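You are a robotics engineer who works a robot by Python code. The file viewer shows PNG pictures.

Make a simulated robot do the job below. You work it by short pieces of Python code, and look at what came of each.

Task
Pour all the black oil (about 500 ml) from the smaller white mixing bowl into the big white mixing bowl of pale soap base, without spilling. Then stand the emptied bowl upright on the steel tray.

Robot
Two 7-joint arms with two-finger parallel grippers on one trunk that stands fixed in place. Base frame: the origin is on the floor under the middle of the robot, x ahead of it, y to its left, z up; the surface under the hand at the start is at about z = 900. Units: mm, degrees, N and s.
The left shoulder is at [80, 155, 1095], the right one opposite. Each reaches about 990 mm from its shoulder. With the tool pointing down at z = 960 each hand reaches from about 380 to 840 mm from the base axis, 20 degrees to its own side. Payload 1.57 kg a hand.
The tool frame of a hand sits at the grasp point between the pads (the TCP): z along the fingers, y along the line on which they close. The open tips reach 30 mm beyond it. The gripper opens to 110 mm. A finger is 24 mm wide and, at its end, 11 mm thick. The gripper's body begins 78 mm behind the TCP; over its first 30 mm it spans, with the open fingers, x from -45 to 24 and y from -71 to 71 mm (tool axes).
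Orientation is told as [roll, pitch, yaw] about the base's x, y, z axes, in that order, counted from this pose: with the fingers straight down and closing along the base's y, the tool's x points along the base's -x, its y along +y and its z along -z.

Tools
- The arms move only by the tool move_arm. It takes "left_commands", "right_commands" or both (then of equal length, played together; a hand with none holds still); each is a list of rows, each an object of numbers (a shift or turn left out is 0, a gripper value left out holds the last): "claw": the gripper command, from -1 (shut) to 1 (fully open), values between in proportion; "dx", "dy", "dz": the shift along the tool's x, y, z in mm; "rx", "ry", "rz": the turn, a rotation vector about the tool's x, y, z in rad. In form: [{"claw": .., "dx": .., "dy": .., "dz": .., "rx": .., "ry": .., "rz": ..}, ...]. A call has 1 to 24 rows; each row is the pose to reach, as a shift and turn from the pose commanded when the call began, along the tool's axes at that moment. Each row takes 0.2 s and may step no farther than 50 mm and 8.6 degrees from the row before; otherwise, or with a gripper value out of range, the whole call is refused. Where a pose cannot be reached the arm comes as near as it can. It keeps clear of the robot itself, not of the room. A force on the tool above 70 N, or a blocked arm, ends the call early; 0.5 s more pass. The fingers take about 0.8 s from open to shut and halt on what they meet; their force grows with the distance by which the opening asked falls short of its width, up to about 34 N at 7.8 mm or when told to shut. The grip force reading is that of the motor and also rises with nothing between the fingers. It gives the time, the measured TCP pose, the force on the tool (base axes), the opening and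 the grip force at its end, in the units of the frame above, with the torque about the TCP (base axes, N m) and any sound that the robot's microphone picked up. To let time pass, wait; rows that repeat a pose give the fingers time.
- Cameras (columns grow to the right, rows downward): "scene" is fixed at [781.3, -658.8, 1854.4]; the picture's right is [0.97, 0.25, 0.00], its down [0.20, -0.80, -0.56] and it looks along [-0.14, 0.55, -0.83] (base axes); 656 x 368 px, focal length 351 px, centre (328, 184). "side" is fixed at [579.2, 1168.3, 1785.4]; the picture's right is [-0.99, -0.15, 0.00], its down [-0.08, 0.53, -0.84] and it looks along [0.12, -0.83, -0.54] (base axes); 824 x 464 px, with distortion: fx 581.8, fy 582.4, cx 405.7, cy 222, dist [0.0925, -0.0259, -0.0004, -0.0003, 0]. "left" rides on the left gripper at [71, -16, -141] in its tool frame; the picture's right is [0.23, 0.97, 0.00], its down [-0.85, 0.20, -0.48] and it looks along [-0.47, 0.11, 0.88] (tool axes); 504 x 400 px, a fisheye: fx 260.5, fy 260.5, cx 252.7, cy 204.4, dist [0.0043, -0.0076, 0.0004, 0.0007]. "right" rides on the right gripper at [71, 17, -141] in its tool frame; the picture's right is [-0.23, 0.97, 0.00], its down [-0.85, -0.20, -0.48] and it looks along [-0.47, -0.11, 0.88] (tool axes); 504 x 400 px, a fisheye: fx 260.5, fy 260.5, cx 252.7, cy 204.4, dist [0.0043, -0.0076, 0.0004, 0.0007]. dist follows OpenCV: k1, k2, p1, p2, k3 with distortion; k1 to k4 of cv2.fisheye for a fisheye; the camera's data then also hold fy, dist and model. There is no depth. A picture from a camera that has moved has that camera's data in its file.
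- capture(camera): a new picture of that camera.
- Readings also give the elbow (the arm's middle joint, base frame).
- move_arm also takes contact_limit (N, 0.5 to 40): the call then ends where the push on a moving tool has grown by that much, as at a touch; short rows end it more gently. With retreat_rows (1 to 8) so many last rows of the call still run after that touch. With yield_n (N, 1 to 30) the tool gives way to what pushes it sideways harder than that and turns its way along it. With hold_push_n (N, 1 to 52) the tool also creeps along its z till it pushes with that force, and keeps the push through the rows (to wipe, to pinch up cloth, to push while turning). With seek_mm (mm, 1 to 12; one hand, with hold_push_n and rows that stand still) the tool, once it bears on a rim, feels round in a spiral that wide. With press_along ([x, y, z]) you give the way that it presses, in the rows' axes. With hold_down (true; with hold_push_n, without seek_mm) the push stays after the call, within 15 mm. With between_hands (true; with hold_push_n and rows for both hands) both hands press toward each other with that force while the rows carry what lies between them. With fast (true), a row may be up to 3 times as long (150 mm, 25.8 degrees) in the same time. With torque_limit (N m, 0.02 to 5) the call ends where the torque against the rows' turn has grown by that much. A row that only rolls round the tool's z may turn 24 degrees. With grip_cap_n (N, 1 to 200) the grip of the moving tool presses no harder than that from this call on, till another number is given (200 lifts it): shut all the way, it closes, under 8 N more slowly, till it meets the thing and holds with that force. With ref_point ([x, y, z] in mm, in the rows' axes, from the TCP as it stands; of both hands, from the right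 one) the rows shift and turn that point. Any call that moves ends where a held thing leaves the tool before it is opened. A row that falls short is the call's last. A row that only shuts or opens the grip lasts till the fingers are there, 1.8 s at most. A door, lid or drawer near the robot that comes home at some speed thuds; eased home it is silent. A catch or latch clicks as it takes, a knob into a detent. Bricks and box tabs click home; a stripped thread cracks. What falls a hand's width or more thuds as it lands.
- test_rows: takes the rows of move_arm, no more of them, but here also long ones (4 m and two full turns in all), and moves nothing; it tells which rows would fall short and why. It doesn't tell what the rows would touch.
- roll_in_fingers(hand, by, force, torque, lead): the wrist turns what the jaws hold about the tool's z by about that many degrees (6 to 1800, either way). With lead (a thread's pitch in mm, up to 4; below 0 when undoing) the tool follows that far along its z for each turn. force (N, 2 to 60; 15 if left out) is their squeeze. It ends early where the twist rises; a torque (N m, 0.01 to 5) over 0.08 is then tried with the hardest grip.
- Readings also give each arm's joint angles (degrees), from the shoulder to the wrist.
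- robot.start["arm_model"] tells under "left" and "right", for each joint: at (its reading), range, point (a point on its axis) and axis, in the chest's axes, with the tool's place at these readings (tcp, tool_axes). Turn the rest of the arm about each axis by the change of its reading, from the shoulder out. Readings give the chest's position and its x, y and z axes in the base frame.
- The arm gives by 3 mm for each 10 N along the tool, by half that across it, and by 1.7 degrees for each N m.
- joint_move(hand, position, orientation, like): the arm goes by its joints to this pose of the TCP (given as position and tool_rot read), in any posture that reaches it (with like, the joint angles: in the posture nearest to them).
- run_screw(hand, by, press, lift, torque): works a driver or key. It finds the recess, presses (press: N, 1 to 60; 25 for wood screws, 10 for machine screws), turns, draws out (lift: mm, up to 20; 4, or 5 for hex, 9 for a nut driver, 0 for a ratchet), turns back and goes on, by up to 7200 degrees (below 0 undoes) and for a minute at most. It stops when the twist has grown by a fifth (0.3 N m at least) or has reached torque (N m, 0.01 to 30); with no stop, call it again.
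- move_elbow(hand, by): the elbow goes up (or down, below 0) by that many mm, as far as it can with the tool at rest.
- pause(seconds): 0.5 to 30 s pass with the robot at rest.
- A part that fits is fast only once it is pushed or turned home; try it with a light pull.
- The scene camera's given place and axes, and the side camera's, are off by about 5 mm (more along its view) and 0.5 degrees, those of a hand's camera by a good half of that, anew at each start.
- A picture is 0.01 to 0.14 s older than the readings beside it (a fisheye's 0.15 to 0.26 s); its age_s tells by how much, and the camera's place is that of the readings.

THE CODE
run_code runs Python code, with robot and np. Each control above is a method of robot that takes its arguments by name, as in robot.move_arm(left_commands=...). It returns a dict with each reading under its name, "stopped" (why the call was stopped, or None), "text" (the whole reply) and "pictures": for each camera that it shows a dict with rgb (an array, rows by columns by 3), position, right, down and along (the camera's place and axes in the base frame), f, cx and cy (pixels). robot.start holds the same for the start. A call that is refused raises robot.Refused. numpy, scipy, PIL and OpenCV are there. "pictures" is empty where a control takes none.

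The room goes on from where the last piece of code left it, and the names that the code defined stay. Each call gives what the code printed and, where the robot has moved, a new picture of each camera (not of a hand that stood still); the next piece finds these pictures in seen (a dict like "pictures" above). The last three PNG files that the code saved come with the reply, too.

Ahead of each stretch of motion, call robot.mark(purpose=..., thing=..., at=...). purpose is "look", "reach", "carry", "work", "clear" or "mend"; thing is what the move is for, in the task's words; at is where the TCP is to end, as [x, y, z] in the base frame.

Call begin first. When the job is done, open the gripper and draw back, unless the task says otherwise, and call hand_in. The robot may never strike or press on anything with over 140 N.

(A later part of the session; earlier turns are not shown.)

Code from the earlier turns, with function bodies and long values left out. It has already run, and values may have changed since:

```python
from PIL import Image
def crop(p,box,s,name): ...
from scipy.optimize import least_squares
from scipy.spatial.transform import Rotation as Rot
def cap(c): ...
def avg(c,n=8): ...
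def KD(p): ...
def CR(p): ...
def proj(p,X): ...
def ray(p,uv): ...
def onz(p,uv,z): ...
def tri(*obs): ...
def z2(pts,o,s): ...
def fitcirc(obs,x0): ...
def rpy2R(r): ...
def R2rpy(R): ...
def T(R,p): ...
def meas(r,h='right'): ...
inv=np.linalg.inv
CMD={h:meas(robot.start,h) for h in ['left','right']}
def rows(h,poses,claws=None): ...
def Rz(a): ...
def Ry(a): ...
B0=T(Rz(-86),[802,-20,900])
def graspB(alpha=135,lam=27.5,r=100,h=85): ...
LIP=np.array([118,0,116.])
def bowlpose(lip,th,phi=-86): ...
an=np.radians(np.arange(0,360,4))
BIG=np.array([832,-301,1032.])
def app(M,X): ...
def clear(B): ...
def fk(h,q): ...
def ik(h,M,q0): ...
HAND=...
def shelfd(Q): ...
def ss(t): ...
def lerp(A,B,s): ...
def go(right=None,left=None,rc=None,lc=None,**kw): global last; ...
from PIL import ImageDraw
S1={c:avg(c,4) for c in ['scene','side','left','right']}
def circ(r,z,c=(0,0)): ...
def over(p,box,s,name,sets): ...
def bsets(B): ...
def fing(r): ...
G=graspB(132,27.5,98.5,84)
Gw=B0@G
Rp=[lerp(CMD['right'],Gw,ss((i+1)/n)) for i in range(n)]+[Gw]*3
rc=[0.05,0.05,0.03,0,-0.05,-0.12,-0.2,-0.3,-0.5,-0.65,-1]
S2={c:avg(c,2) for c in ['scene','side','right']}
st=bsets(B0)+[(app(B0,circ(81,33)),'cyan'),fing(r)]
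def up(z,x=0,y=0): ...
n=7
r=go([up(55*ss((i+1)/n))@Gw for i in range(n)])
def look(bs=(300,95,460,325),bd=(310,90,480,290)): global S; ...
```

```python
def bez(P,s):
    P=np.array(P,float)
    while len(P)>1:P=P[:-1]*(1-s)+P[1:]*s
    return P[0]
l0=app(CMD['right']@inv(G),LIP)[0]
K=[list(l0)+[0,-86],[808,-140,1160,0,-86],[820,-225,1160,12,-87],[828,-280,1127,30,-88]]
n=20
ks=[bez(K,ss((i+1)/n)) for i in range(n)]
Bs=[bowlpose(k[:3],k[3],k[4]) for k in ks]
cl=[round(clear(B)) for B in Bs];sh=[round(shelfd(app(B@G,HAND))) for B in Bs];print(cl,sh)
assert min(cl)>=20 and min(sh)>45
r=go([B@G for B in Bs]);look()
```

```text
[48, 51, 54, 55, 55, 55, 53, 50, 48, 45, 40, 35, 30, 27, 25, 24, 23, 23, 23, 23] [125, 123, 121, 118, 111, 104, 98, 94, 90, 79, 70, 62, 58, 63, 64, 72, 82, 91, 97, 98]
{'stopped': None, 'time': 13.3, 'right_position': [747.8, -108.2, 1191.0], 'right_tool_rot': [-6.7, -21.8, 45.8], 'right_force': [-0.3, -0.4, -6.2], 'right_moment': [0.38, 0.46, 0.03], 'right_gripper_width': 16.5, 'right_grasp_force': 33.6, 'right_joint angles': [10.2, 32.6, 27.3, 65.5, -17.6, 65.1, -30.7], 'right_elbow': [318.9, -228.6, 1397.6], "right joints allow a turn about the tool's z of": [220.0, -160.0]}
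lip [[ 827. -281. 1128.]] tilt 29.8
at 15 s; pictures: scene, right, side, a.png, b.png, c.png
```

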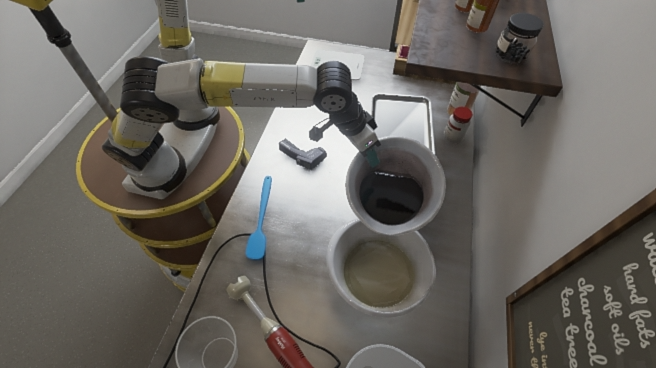

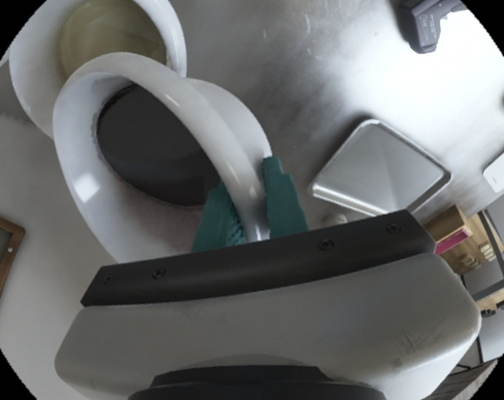

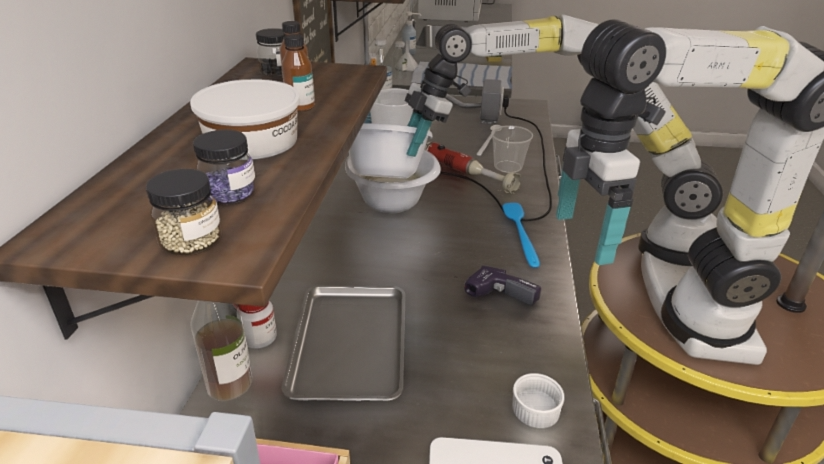

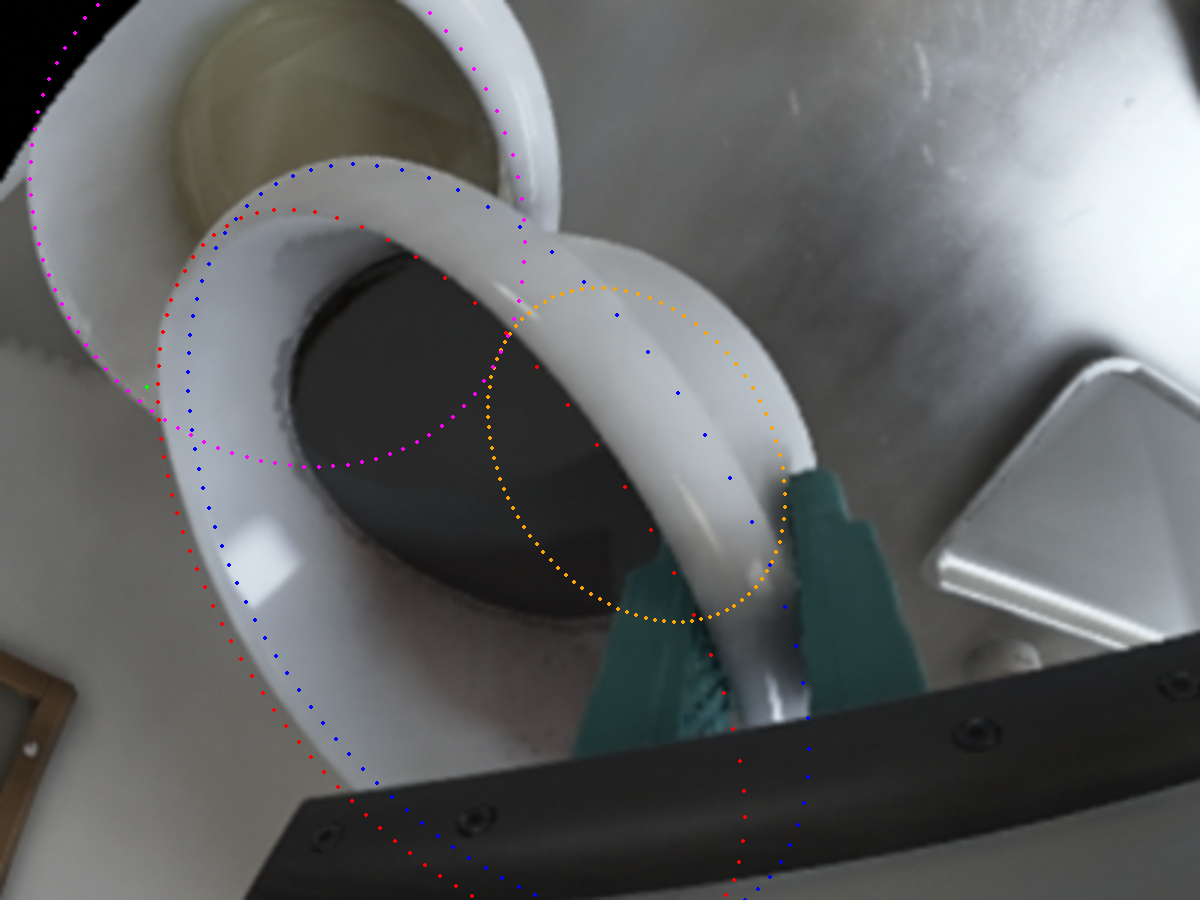

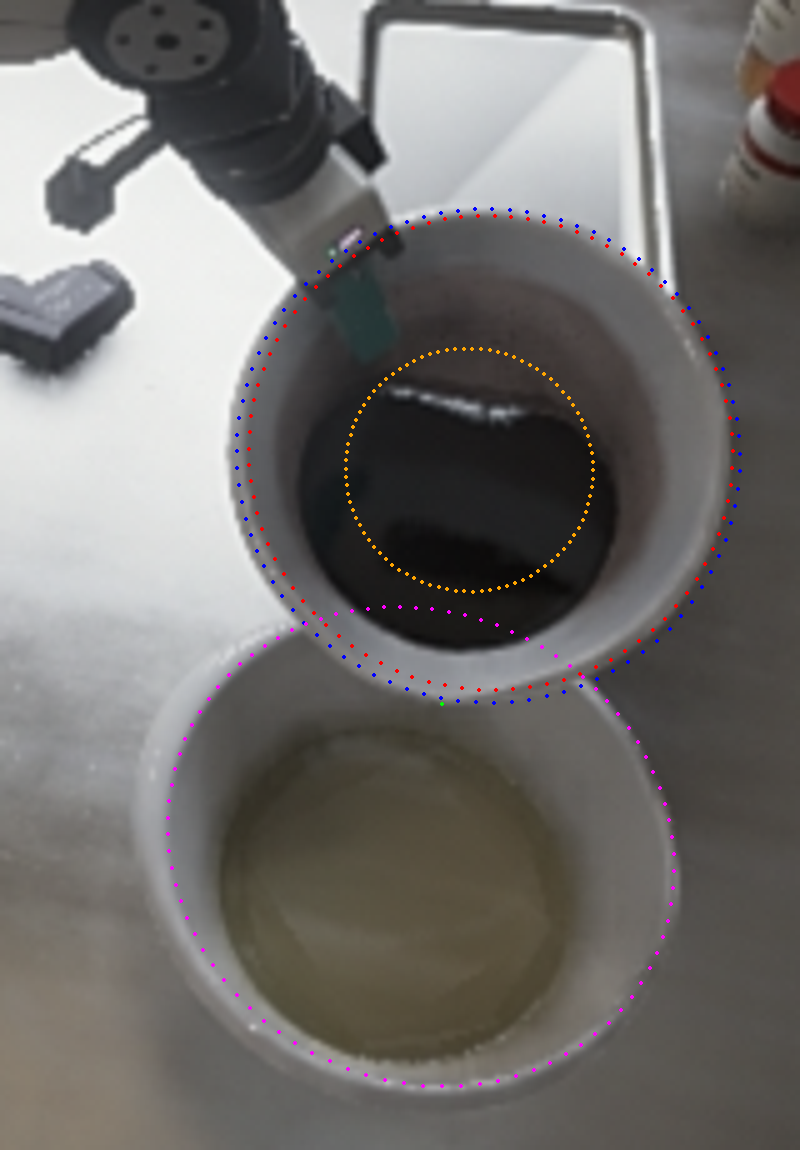

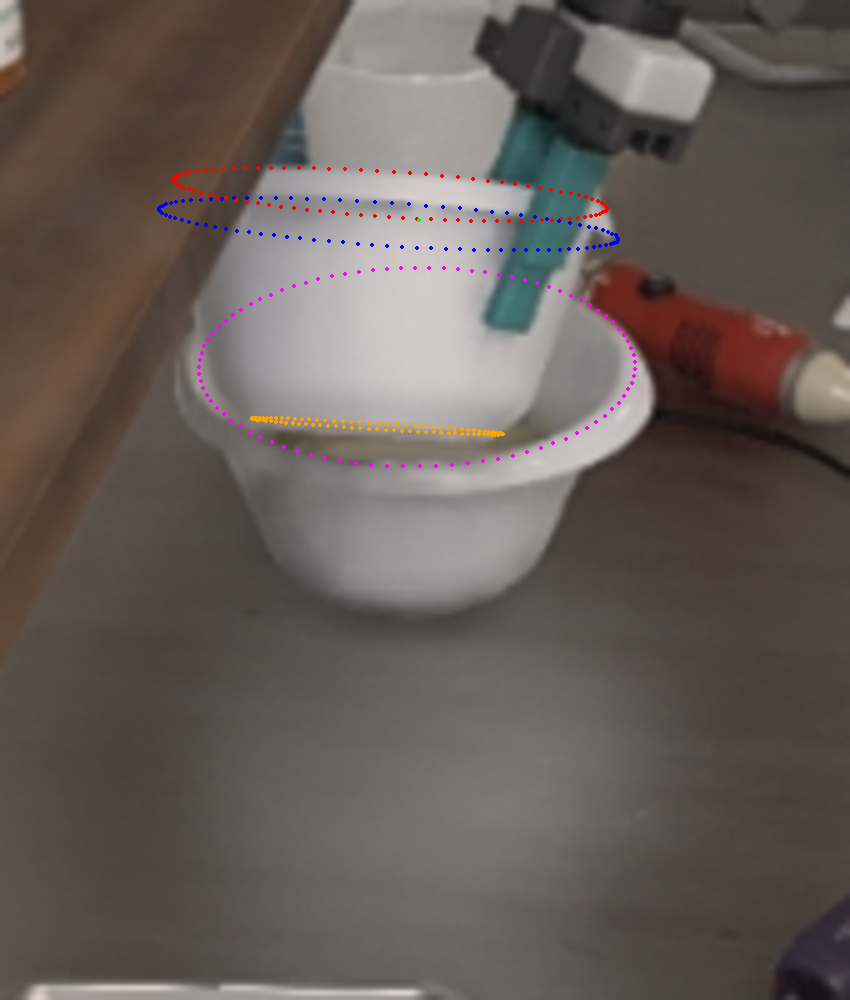

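```python
from scipy.interpolate import PchipInterpolator as PI
TH=[30,40,50,60,70,80,90,100,110]
pz=PI(TH,np.array([[828,-280,1127,-88],[831,-290,1107,-88],[831,-290,1089,-88],[831,-290,1072,-89],[831,-289,1060,-91],[831,-287,1052,-94],[831,-285,1046,-97],[830,-282,1042,-100],[830,-280,1040,-102]]))
def pour(t): k=pz(t);return bowlpose(k[:3],t,k[3])
print([round(clear(pour(t))) for t in range(30,111,5)])
print(robot.test_rows(right_commands=rows('right',[pour(t)@G for t in range(35,111,5)]))['text'])
robot.mark(purpose='work',thing='black oil, poured from the smaller white mixing bowl into the big one',at=(pour(100)@G)[:3,3].round().tolist())
n=24
r=go([pour(30+19*(i+1)/n)@G for i in range(n)]);look()
```

```text
[23, 22, 22, 21, 21, 22, 24, 27, 31, 36, 41, 46, 52, 58, 57, 56, 56]
every row is in reach
{'stopped': None, 'time': 20.5, 'right_position': [753.1, -147.5, 1208.5], 'right_tool_rot': [10.3, -34.3, 38.1], 'right_force': [-0.2, 0.7, -5.4], 'right_moment': [0.18, 0.43, 0.01], 'right_gripper_width': 16.4, 'right_grasp_force': 33.3, 'right_joint angles': [24.3, 35.6, 35.5, 61.3, -0.3, 67.3, -40.8], 'right_elbow': [319.8, -287.4, 1376.9], "right joints allow a turn about the tool's z of": [230.0, -150.0]}
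lip [[ 832. -289. 1090.]] tilt 49.3
at 24 s; pictures: scene, right, side, a.png, b.png, c.png
```

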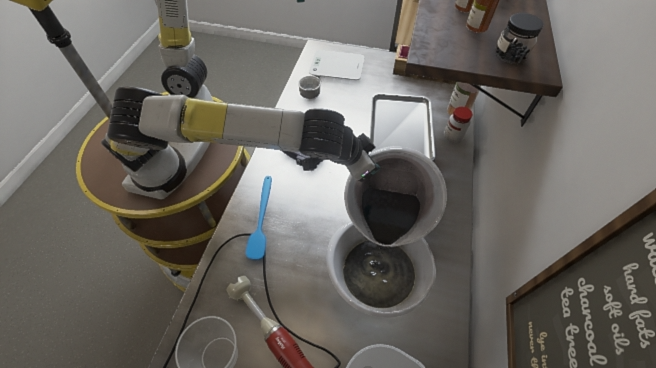

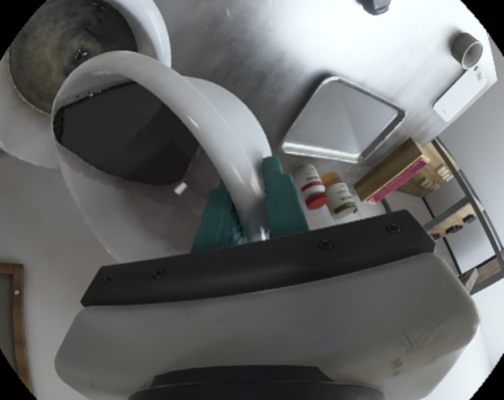

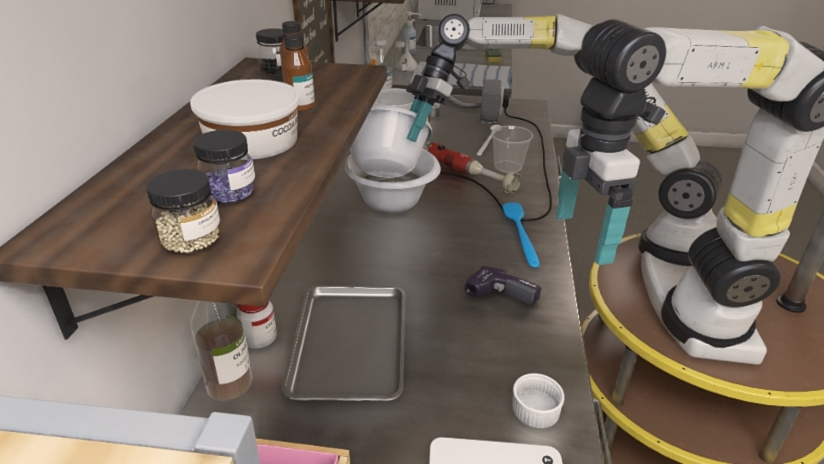

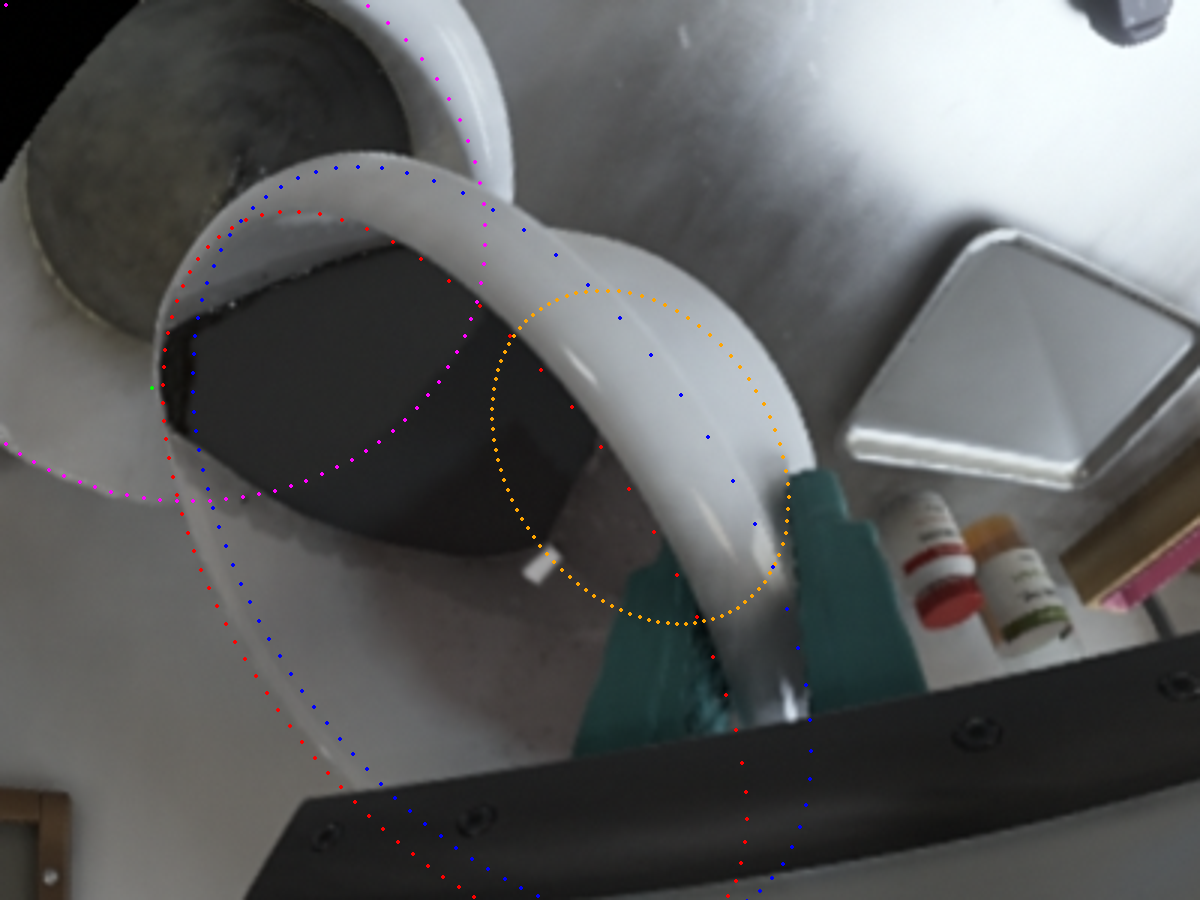

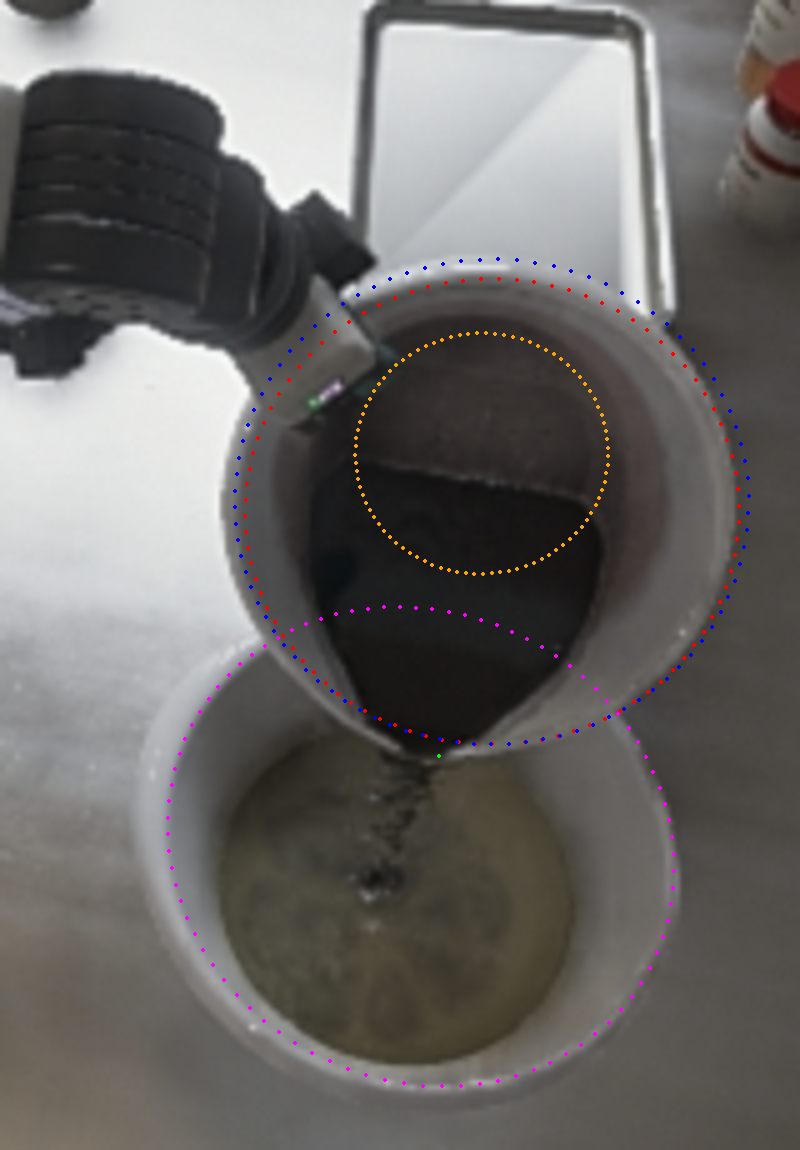

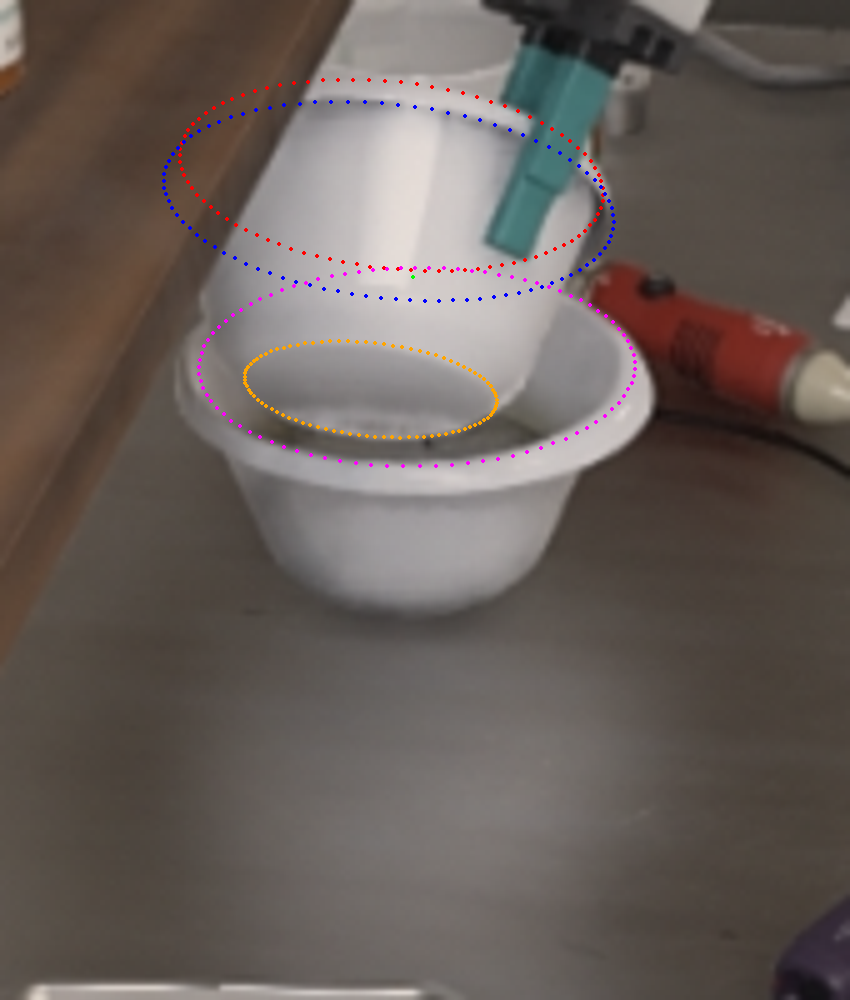

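```python
n=24
r=go([pour(49+22*(i+1)/n)@G for i in range(n)])
if not r['stopped']:
    n=20
    r=go([pour(71+29*(0.5*(i+1)/n+0.5*ss((i+1)/n)))@G for i in range(n)])
    p=robot.pause(seconds=2);print(p['text'])
look()
```

```text
{'stopped': None, 'time': 34.6, 'right_position': [758.7, -195.6, 1222.6], 'right_tool_rot': [35.3, -44.8, 18.8], 'right_force': [-0.7, 0.8, -4.1], 'right_moment': [0.11, 0.24, 0.04], 'right_gripper_width': 15.3, 'right_grasp_force': 34.0, 'right_joint angles': [37.2, 41.4, 43.4, 58.8, 16.2, 68.8, -46.0], 'right_elbow': [317.8, -345.6, 1342.4], "right joints allow a turn about the tool's z of": [230.0, -150.0]}
{'stopped': None, 'time': 39.6, 'right_position': [755.5, -269.8, 1228.5], 'right_tool_rot': [77.6, -47.3, -21.0], 'right_force': [0.2, -0.2, -2.1], 'right_moment': [-0.03, 0.13, 0.03], 'right_gripper_width': 15.1, 'right_grasp_force': 34.3, 'right_joint angles': [54.5, 49.2, 54.9, 66.6, 37.2, 62.7, -53.8], 'right_elbow': [285.9, -424.5, 1295.1], "right joints allow a turn about the tool's z of": [230.0, -160.0]}
time: 42.0
left_position: [418.4, 407.3, 1320.8]
left_tool_rot: [-0.1, 0.0, 22.0]
left_force: [0.3, -0.5, 0.5]
left_mean force: [-0.03, 0.0, 0.01]
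left_moment: [0.03, -0.03, -0.02]
left_gripper_width: 110.1
left_grasp_force: 0.1
left_joint angles: [11.8, 1.1, -16.3, 76.3, -7.6, 98.1, -7.5]
left_elbow: [119.4, 233.8, 1479.0]
right_position: [755.5, -269.6, 1228.4]
right_tool_rot: [77.5, -47.3, -21.0]
right_force: [0.3, -1.0, -1.7]
right_mean force: [0.05, -0.19, -2.1]
right_moment: [-0.01, 0.11, -0.01]
right_gripper_width: 15.0
right_grasp_force: 34.4
right_joint angles: [54.5, 49.2, 54.9, 66.6, 37.1, 62.7, -53.8]
right_elbow: [285.9, -424.5, 1295.1]
chest position: [84.5, -0.5, 1094.0]
chest axes: [[1.0, 0.0, -0.003], [0.0, 1.0, 0.0005], [0.003, -0.0005, 1.0]]
lip [[ 829. -281. 1042.]] tilt 100.2
at 45 s; pictures: scene, right, side, a.png, b.png, c.png
```

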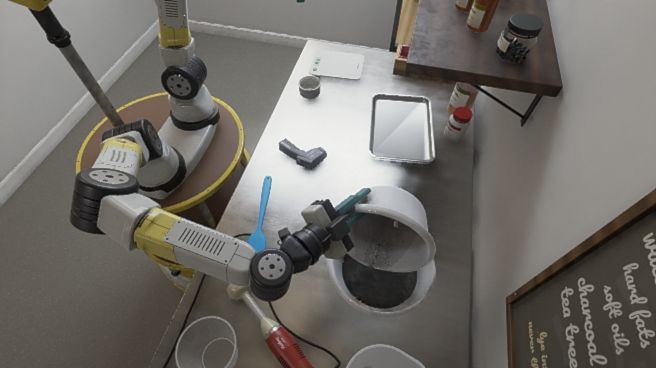

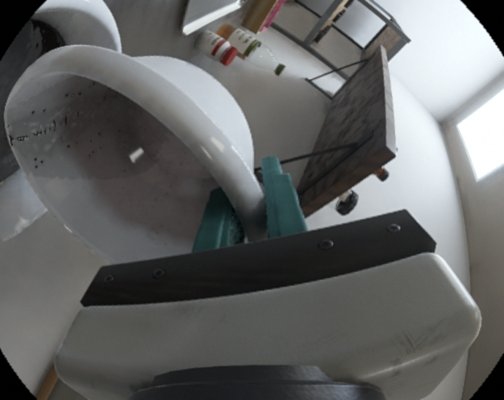

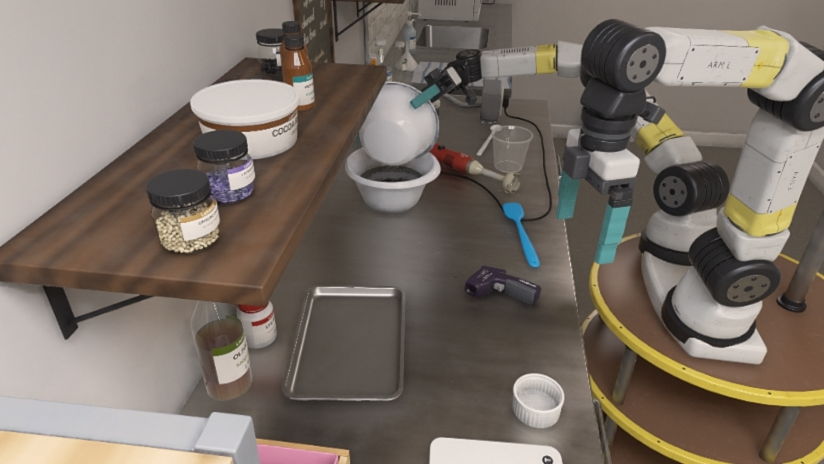

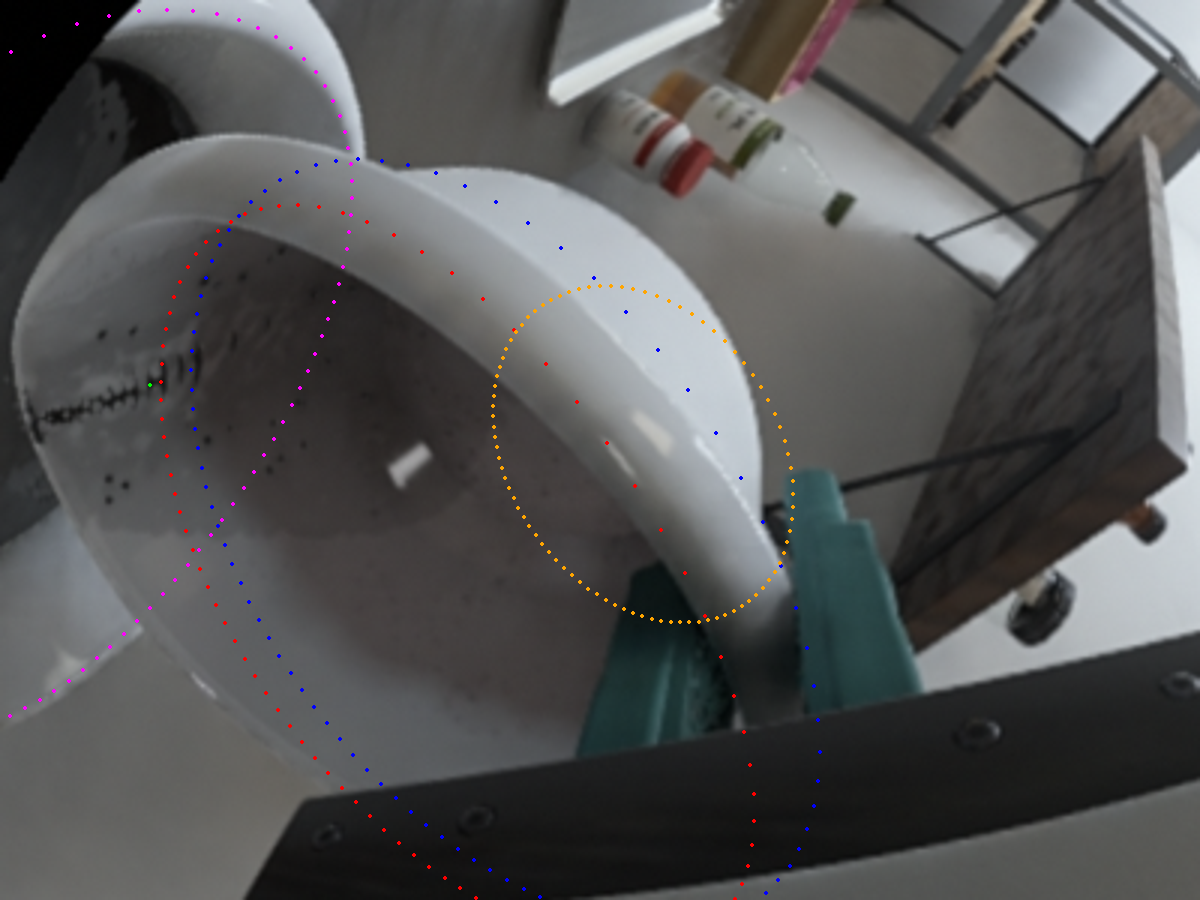

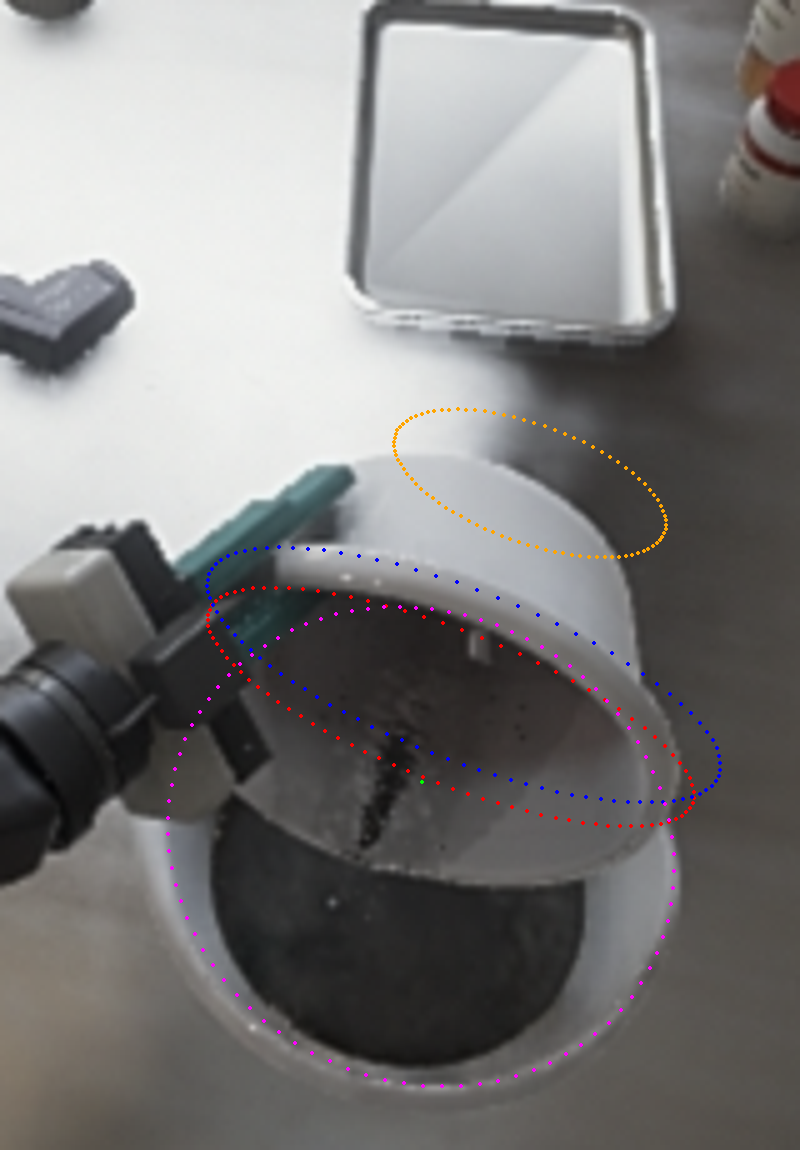

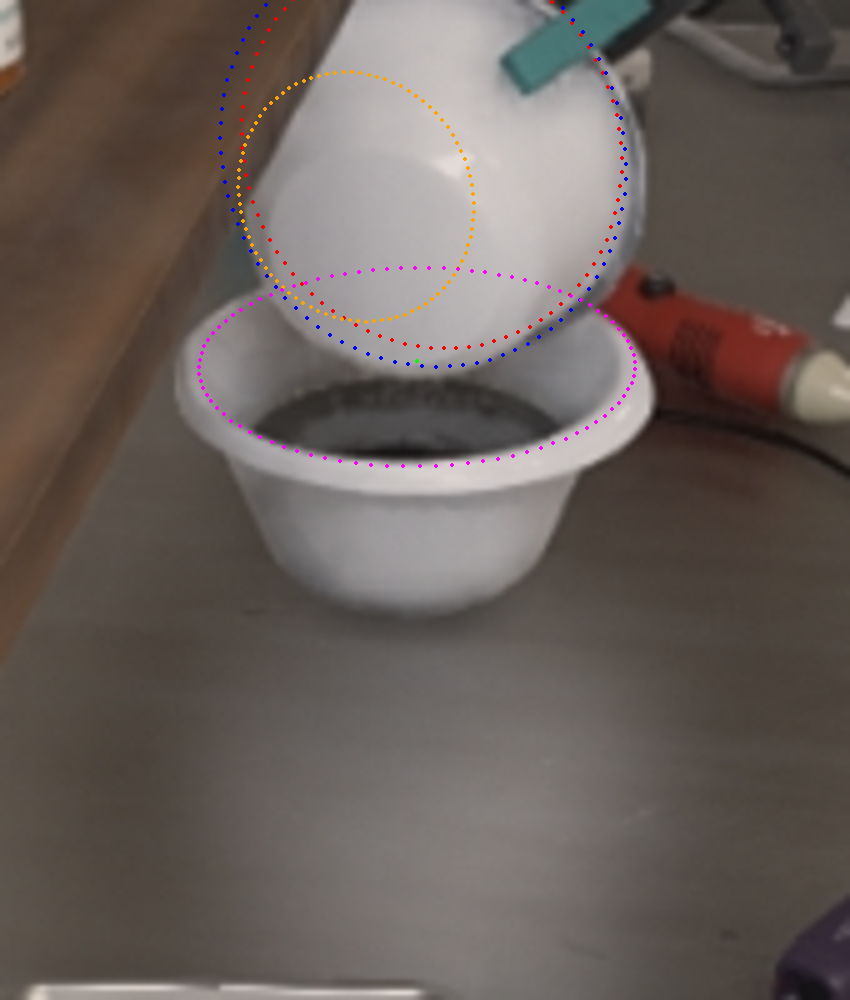

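```python
from scipy.spatial import cKDTree
af=np.radians(np.arange(0,360,0.25))
def circf(r,z,sp=0):
    d=np.degrees((af+np.pi)%(2*np.pi)-np.pi); rr=r+sp*np.exp(-((d+3)/15)**2)
    return np.c_[rr*np.cos(af),rr*np.sin(af),np.full(len(af),z)]
def dist(p,Q,uv): return cKDTree(proj(p,Q)).query(uv)[0]
Mn=meas(last); Bn=Mn@inv(G)
h_in=z2([(260,232),(340,262),(420,310),(500,372),(570,440),(640,525),(690,590)],(0,0),3)
h_far=z2([(14,350),(23,420),(68,520),(140,628),(220,708),(320,780)],(0,0),3)
h_sk=z2([(250,134),(360,160),(470,220),(570,295),(660,385),(730,480)],(0,0),3)
s_far=z2([(240,797),(300,832),(360,857),(450,880),(540,884),(610,872),(650,845)],(300,95),5)+[1.6,-0.6]
s_sk=z2([(300,545),(380,552),(470,578),(560,622),(635,685),(676,770)],(300,95),5)+[1.6,-0.6]
piv=app(Mn,[0,0,-25])[0]
def Bx(x):
    R=Rot.from_rotvec(Mn[:3,:3]@x[:3]).as_matrix();return T(R,piv-R@piv+Mn[:3,:3]@x[3:])@Bn
def f(x):
    B=Bx(x)
    return np.r_[dist(S['right'],app(B,circf(106.5,115)),h_in),dist(S['right'],app(B,circf(111,117,6)),h_far),dist(S['right'],app(B,circf(115,101,4)),h_sk),2*dist(S['scene'],app(B,circf(111,116,6)),s_far),2*dist(S['scene'],app(B,circf(116,101)),s_sk),x[3:]*0.3]
rr=least_squares(f,[0.22,0,0,0,0,0.],x_scale=[.01]*3+[1]*3,diff_step=None,loss='soft_l1')
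print(np.degrees(rr.x[:3]).round(1),rr.x[3:].round(1),f(rr.x).round(1))
B=Bx(rr.x);G2=inv(B)@Mn
print('lip',app(B,LIP).round(),'tilt',np.degrees(np.arccos(B[2,2])),'axis dir',np.degrees(np.arctan2(B[1,2],B[0,2])),Rot.from_matrix(B[:3,:3]).as_euler('ZYZ',degrees=True),'clear',clear(B))
st=bsets(B)
over(S['right'],(0,0,400,300),3,'a.png',st);over(S['scene'],(300,95,460,325),5,'b.png',st);over(S['side'],(310,60,480,260),5,'c.png',st)
```

```text
[ 8.1 14.1  2. ] [-2.3  0.1  0.7] [ 1.8  0.2  0.9  1.6  1.9  1.7  3.4  0.8  0.3  0.9  1.8  3.4  5.4  0.2
  1.5  2.8  2.2  1.   0.4  3.   0.4  0.2  0.8  0.1  1.2  1.9  0.3  0.2
  0.9  1.1  1.8  1.6 -0.7  0.   0.2]
lip [[ 796. -321. 1034.]] tilt 86.2688186668345 axis dir -97.15021634733728 [-97.15021635  86.26881867  -7.90759568] clear 42.75089688947985
at 45 s; pictures: a.png, b.png, c.png
```

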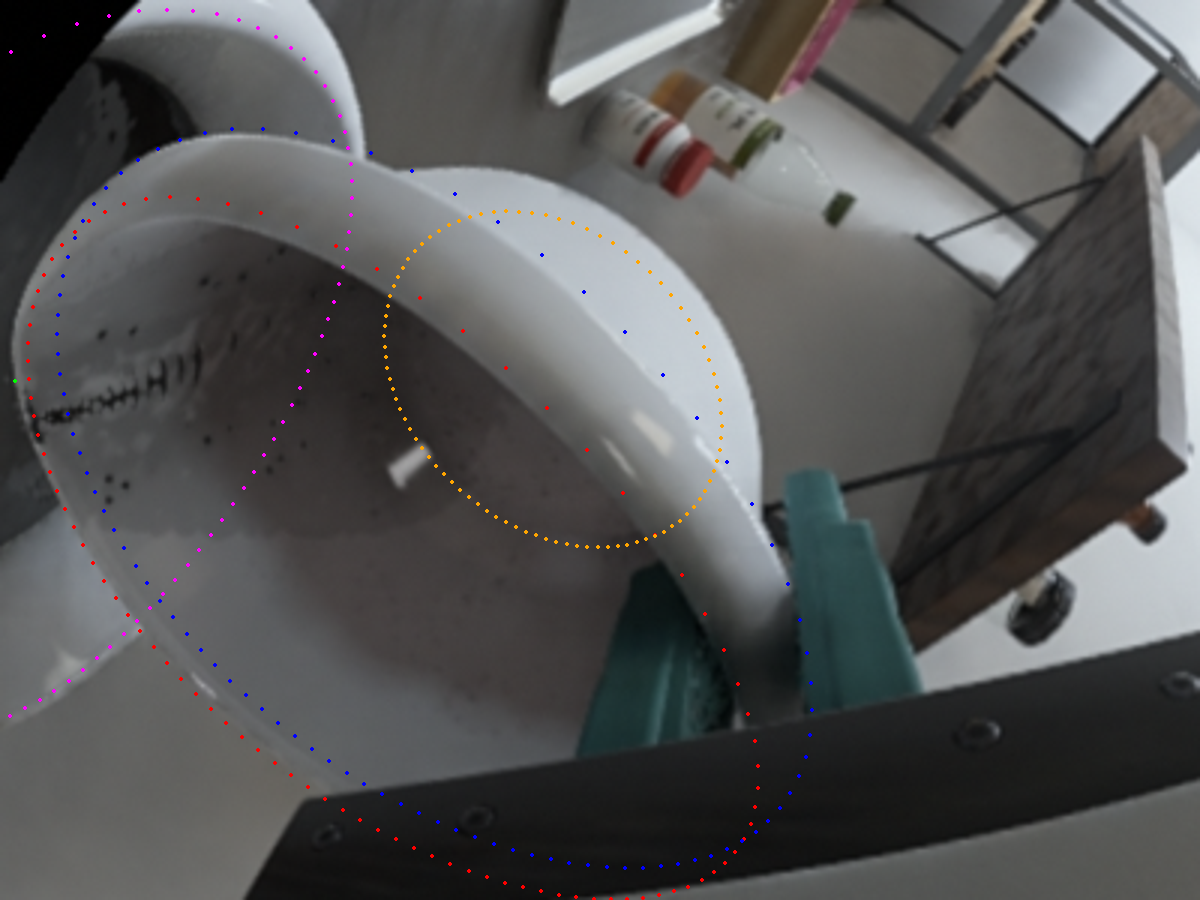

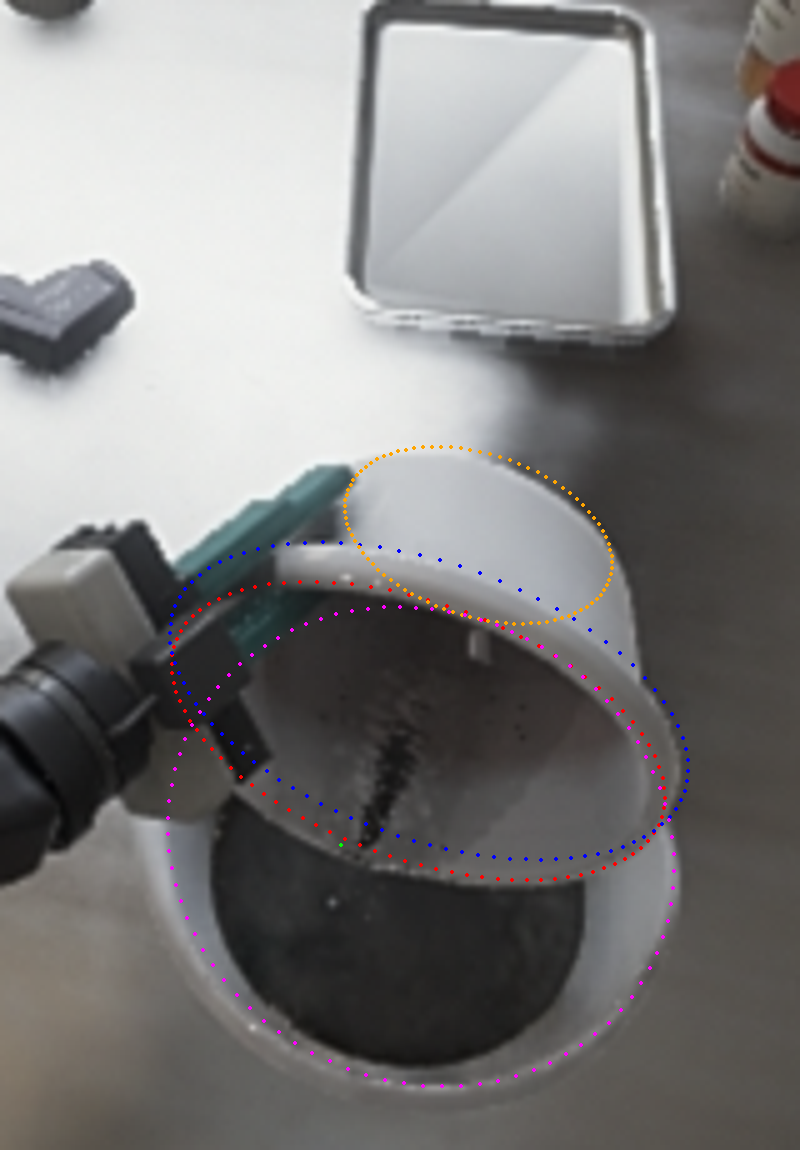

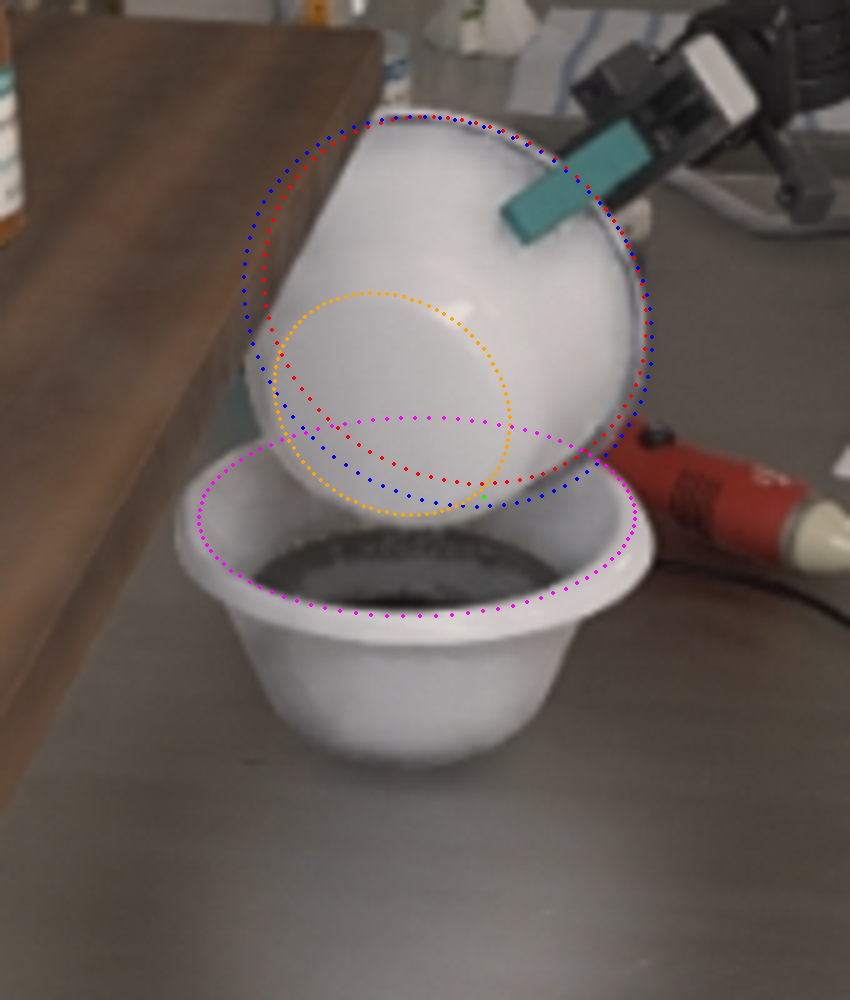

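```python
G1=G.copy();G=G2.copy()
Bc=CMD['right']@inv(G)
def bp(k):
    R=Rot.from_euler('ZYZ',[k[4],k[3],k[5]],degrees=True).as_matrix();return T(R,np.array(k[:3])-R@LIP)
e=Rot.from_matrix(Bc[:3,:3]).as_euler('ZYZ',degrees=True)
k0=np.r_[app(Bc,LIP)[0],e[1],e[0],e[2]];k1=np.array([812,-282,1036,106,-102,-4.])
n=14
Bs=[bp(k0+(k1-k0)*ss((i+1)/n)) for i in range(n)]
t=robot.test_rows(right_commands=rows('right',[B@G for B in Bs]))['text'];print(t,[round(clear(B)) for B in Bs])
H=app(Bs[-1]@G,HAND);print(H.min(0),H.max(0),app(Bs[-1]@G,[[100,17,-150],[0,0,-243]]))
assert 'every row' in t and H[:,2].min()>1080
r=go([B@G for B in Bs]);p=robot.pause(seconds=4);print(p['right_mean force']);look(bd=(310,60,520,260))
```

```text
every row is in reach [44, 44, 45, 46, 46, 47, 47, 48, 48, 48, 48, 48, 48, 48]
[ 532.32302038 -561.25839913 1114.79962235] [ 775.50877331 -315.83737105 1299.42681564] [[ 601.35987784 -352.8302803  1145.87977684]
 [ 610.14263312 -484.91888024 1183.47585346]]
{'stopped': None, 'time': 50.4, 'right_position': [747.7, -290.4, 1230.4], 'right_tool_rot': [105.5, -42.8, -46.1], 'right_force': [0.0, -0.1, -0.8], 'right_moment': [-0.07, 0.14, 0.01], 'right_gripper_width': 15.0, 'right_grasp_force': 33.4, 'right_joint angles': [63.6, 57.2, 64.5, 77.1, 52.7, 56.4, -68.1], 'right_elbow': [262.6, -468.9, 1246.1], "right joints allow a turn about the tool's z of": [250.0, -170.0]}
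[0.02, 0.06, -2.24]
lip [[ 811. -281. 1035.]] tilt 106.0
at 57 s; pictures: scene, right, side, a.png, b.png, c.png
```

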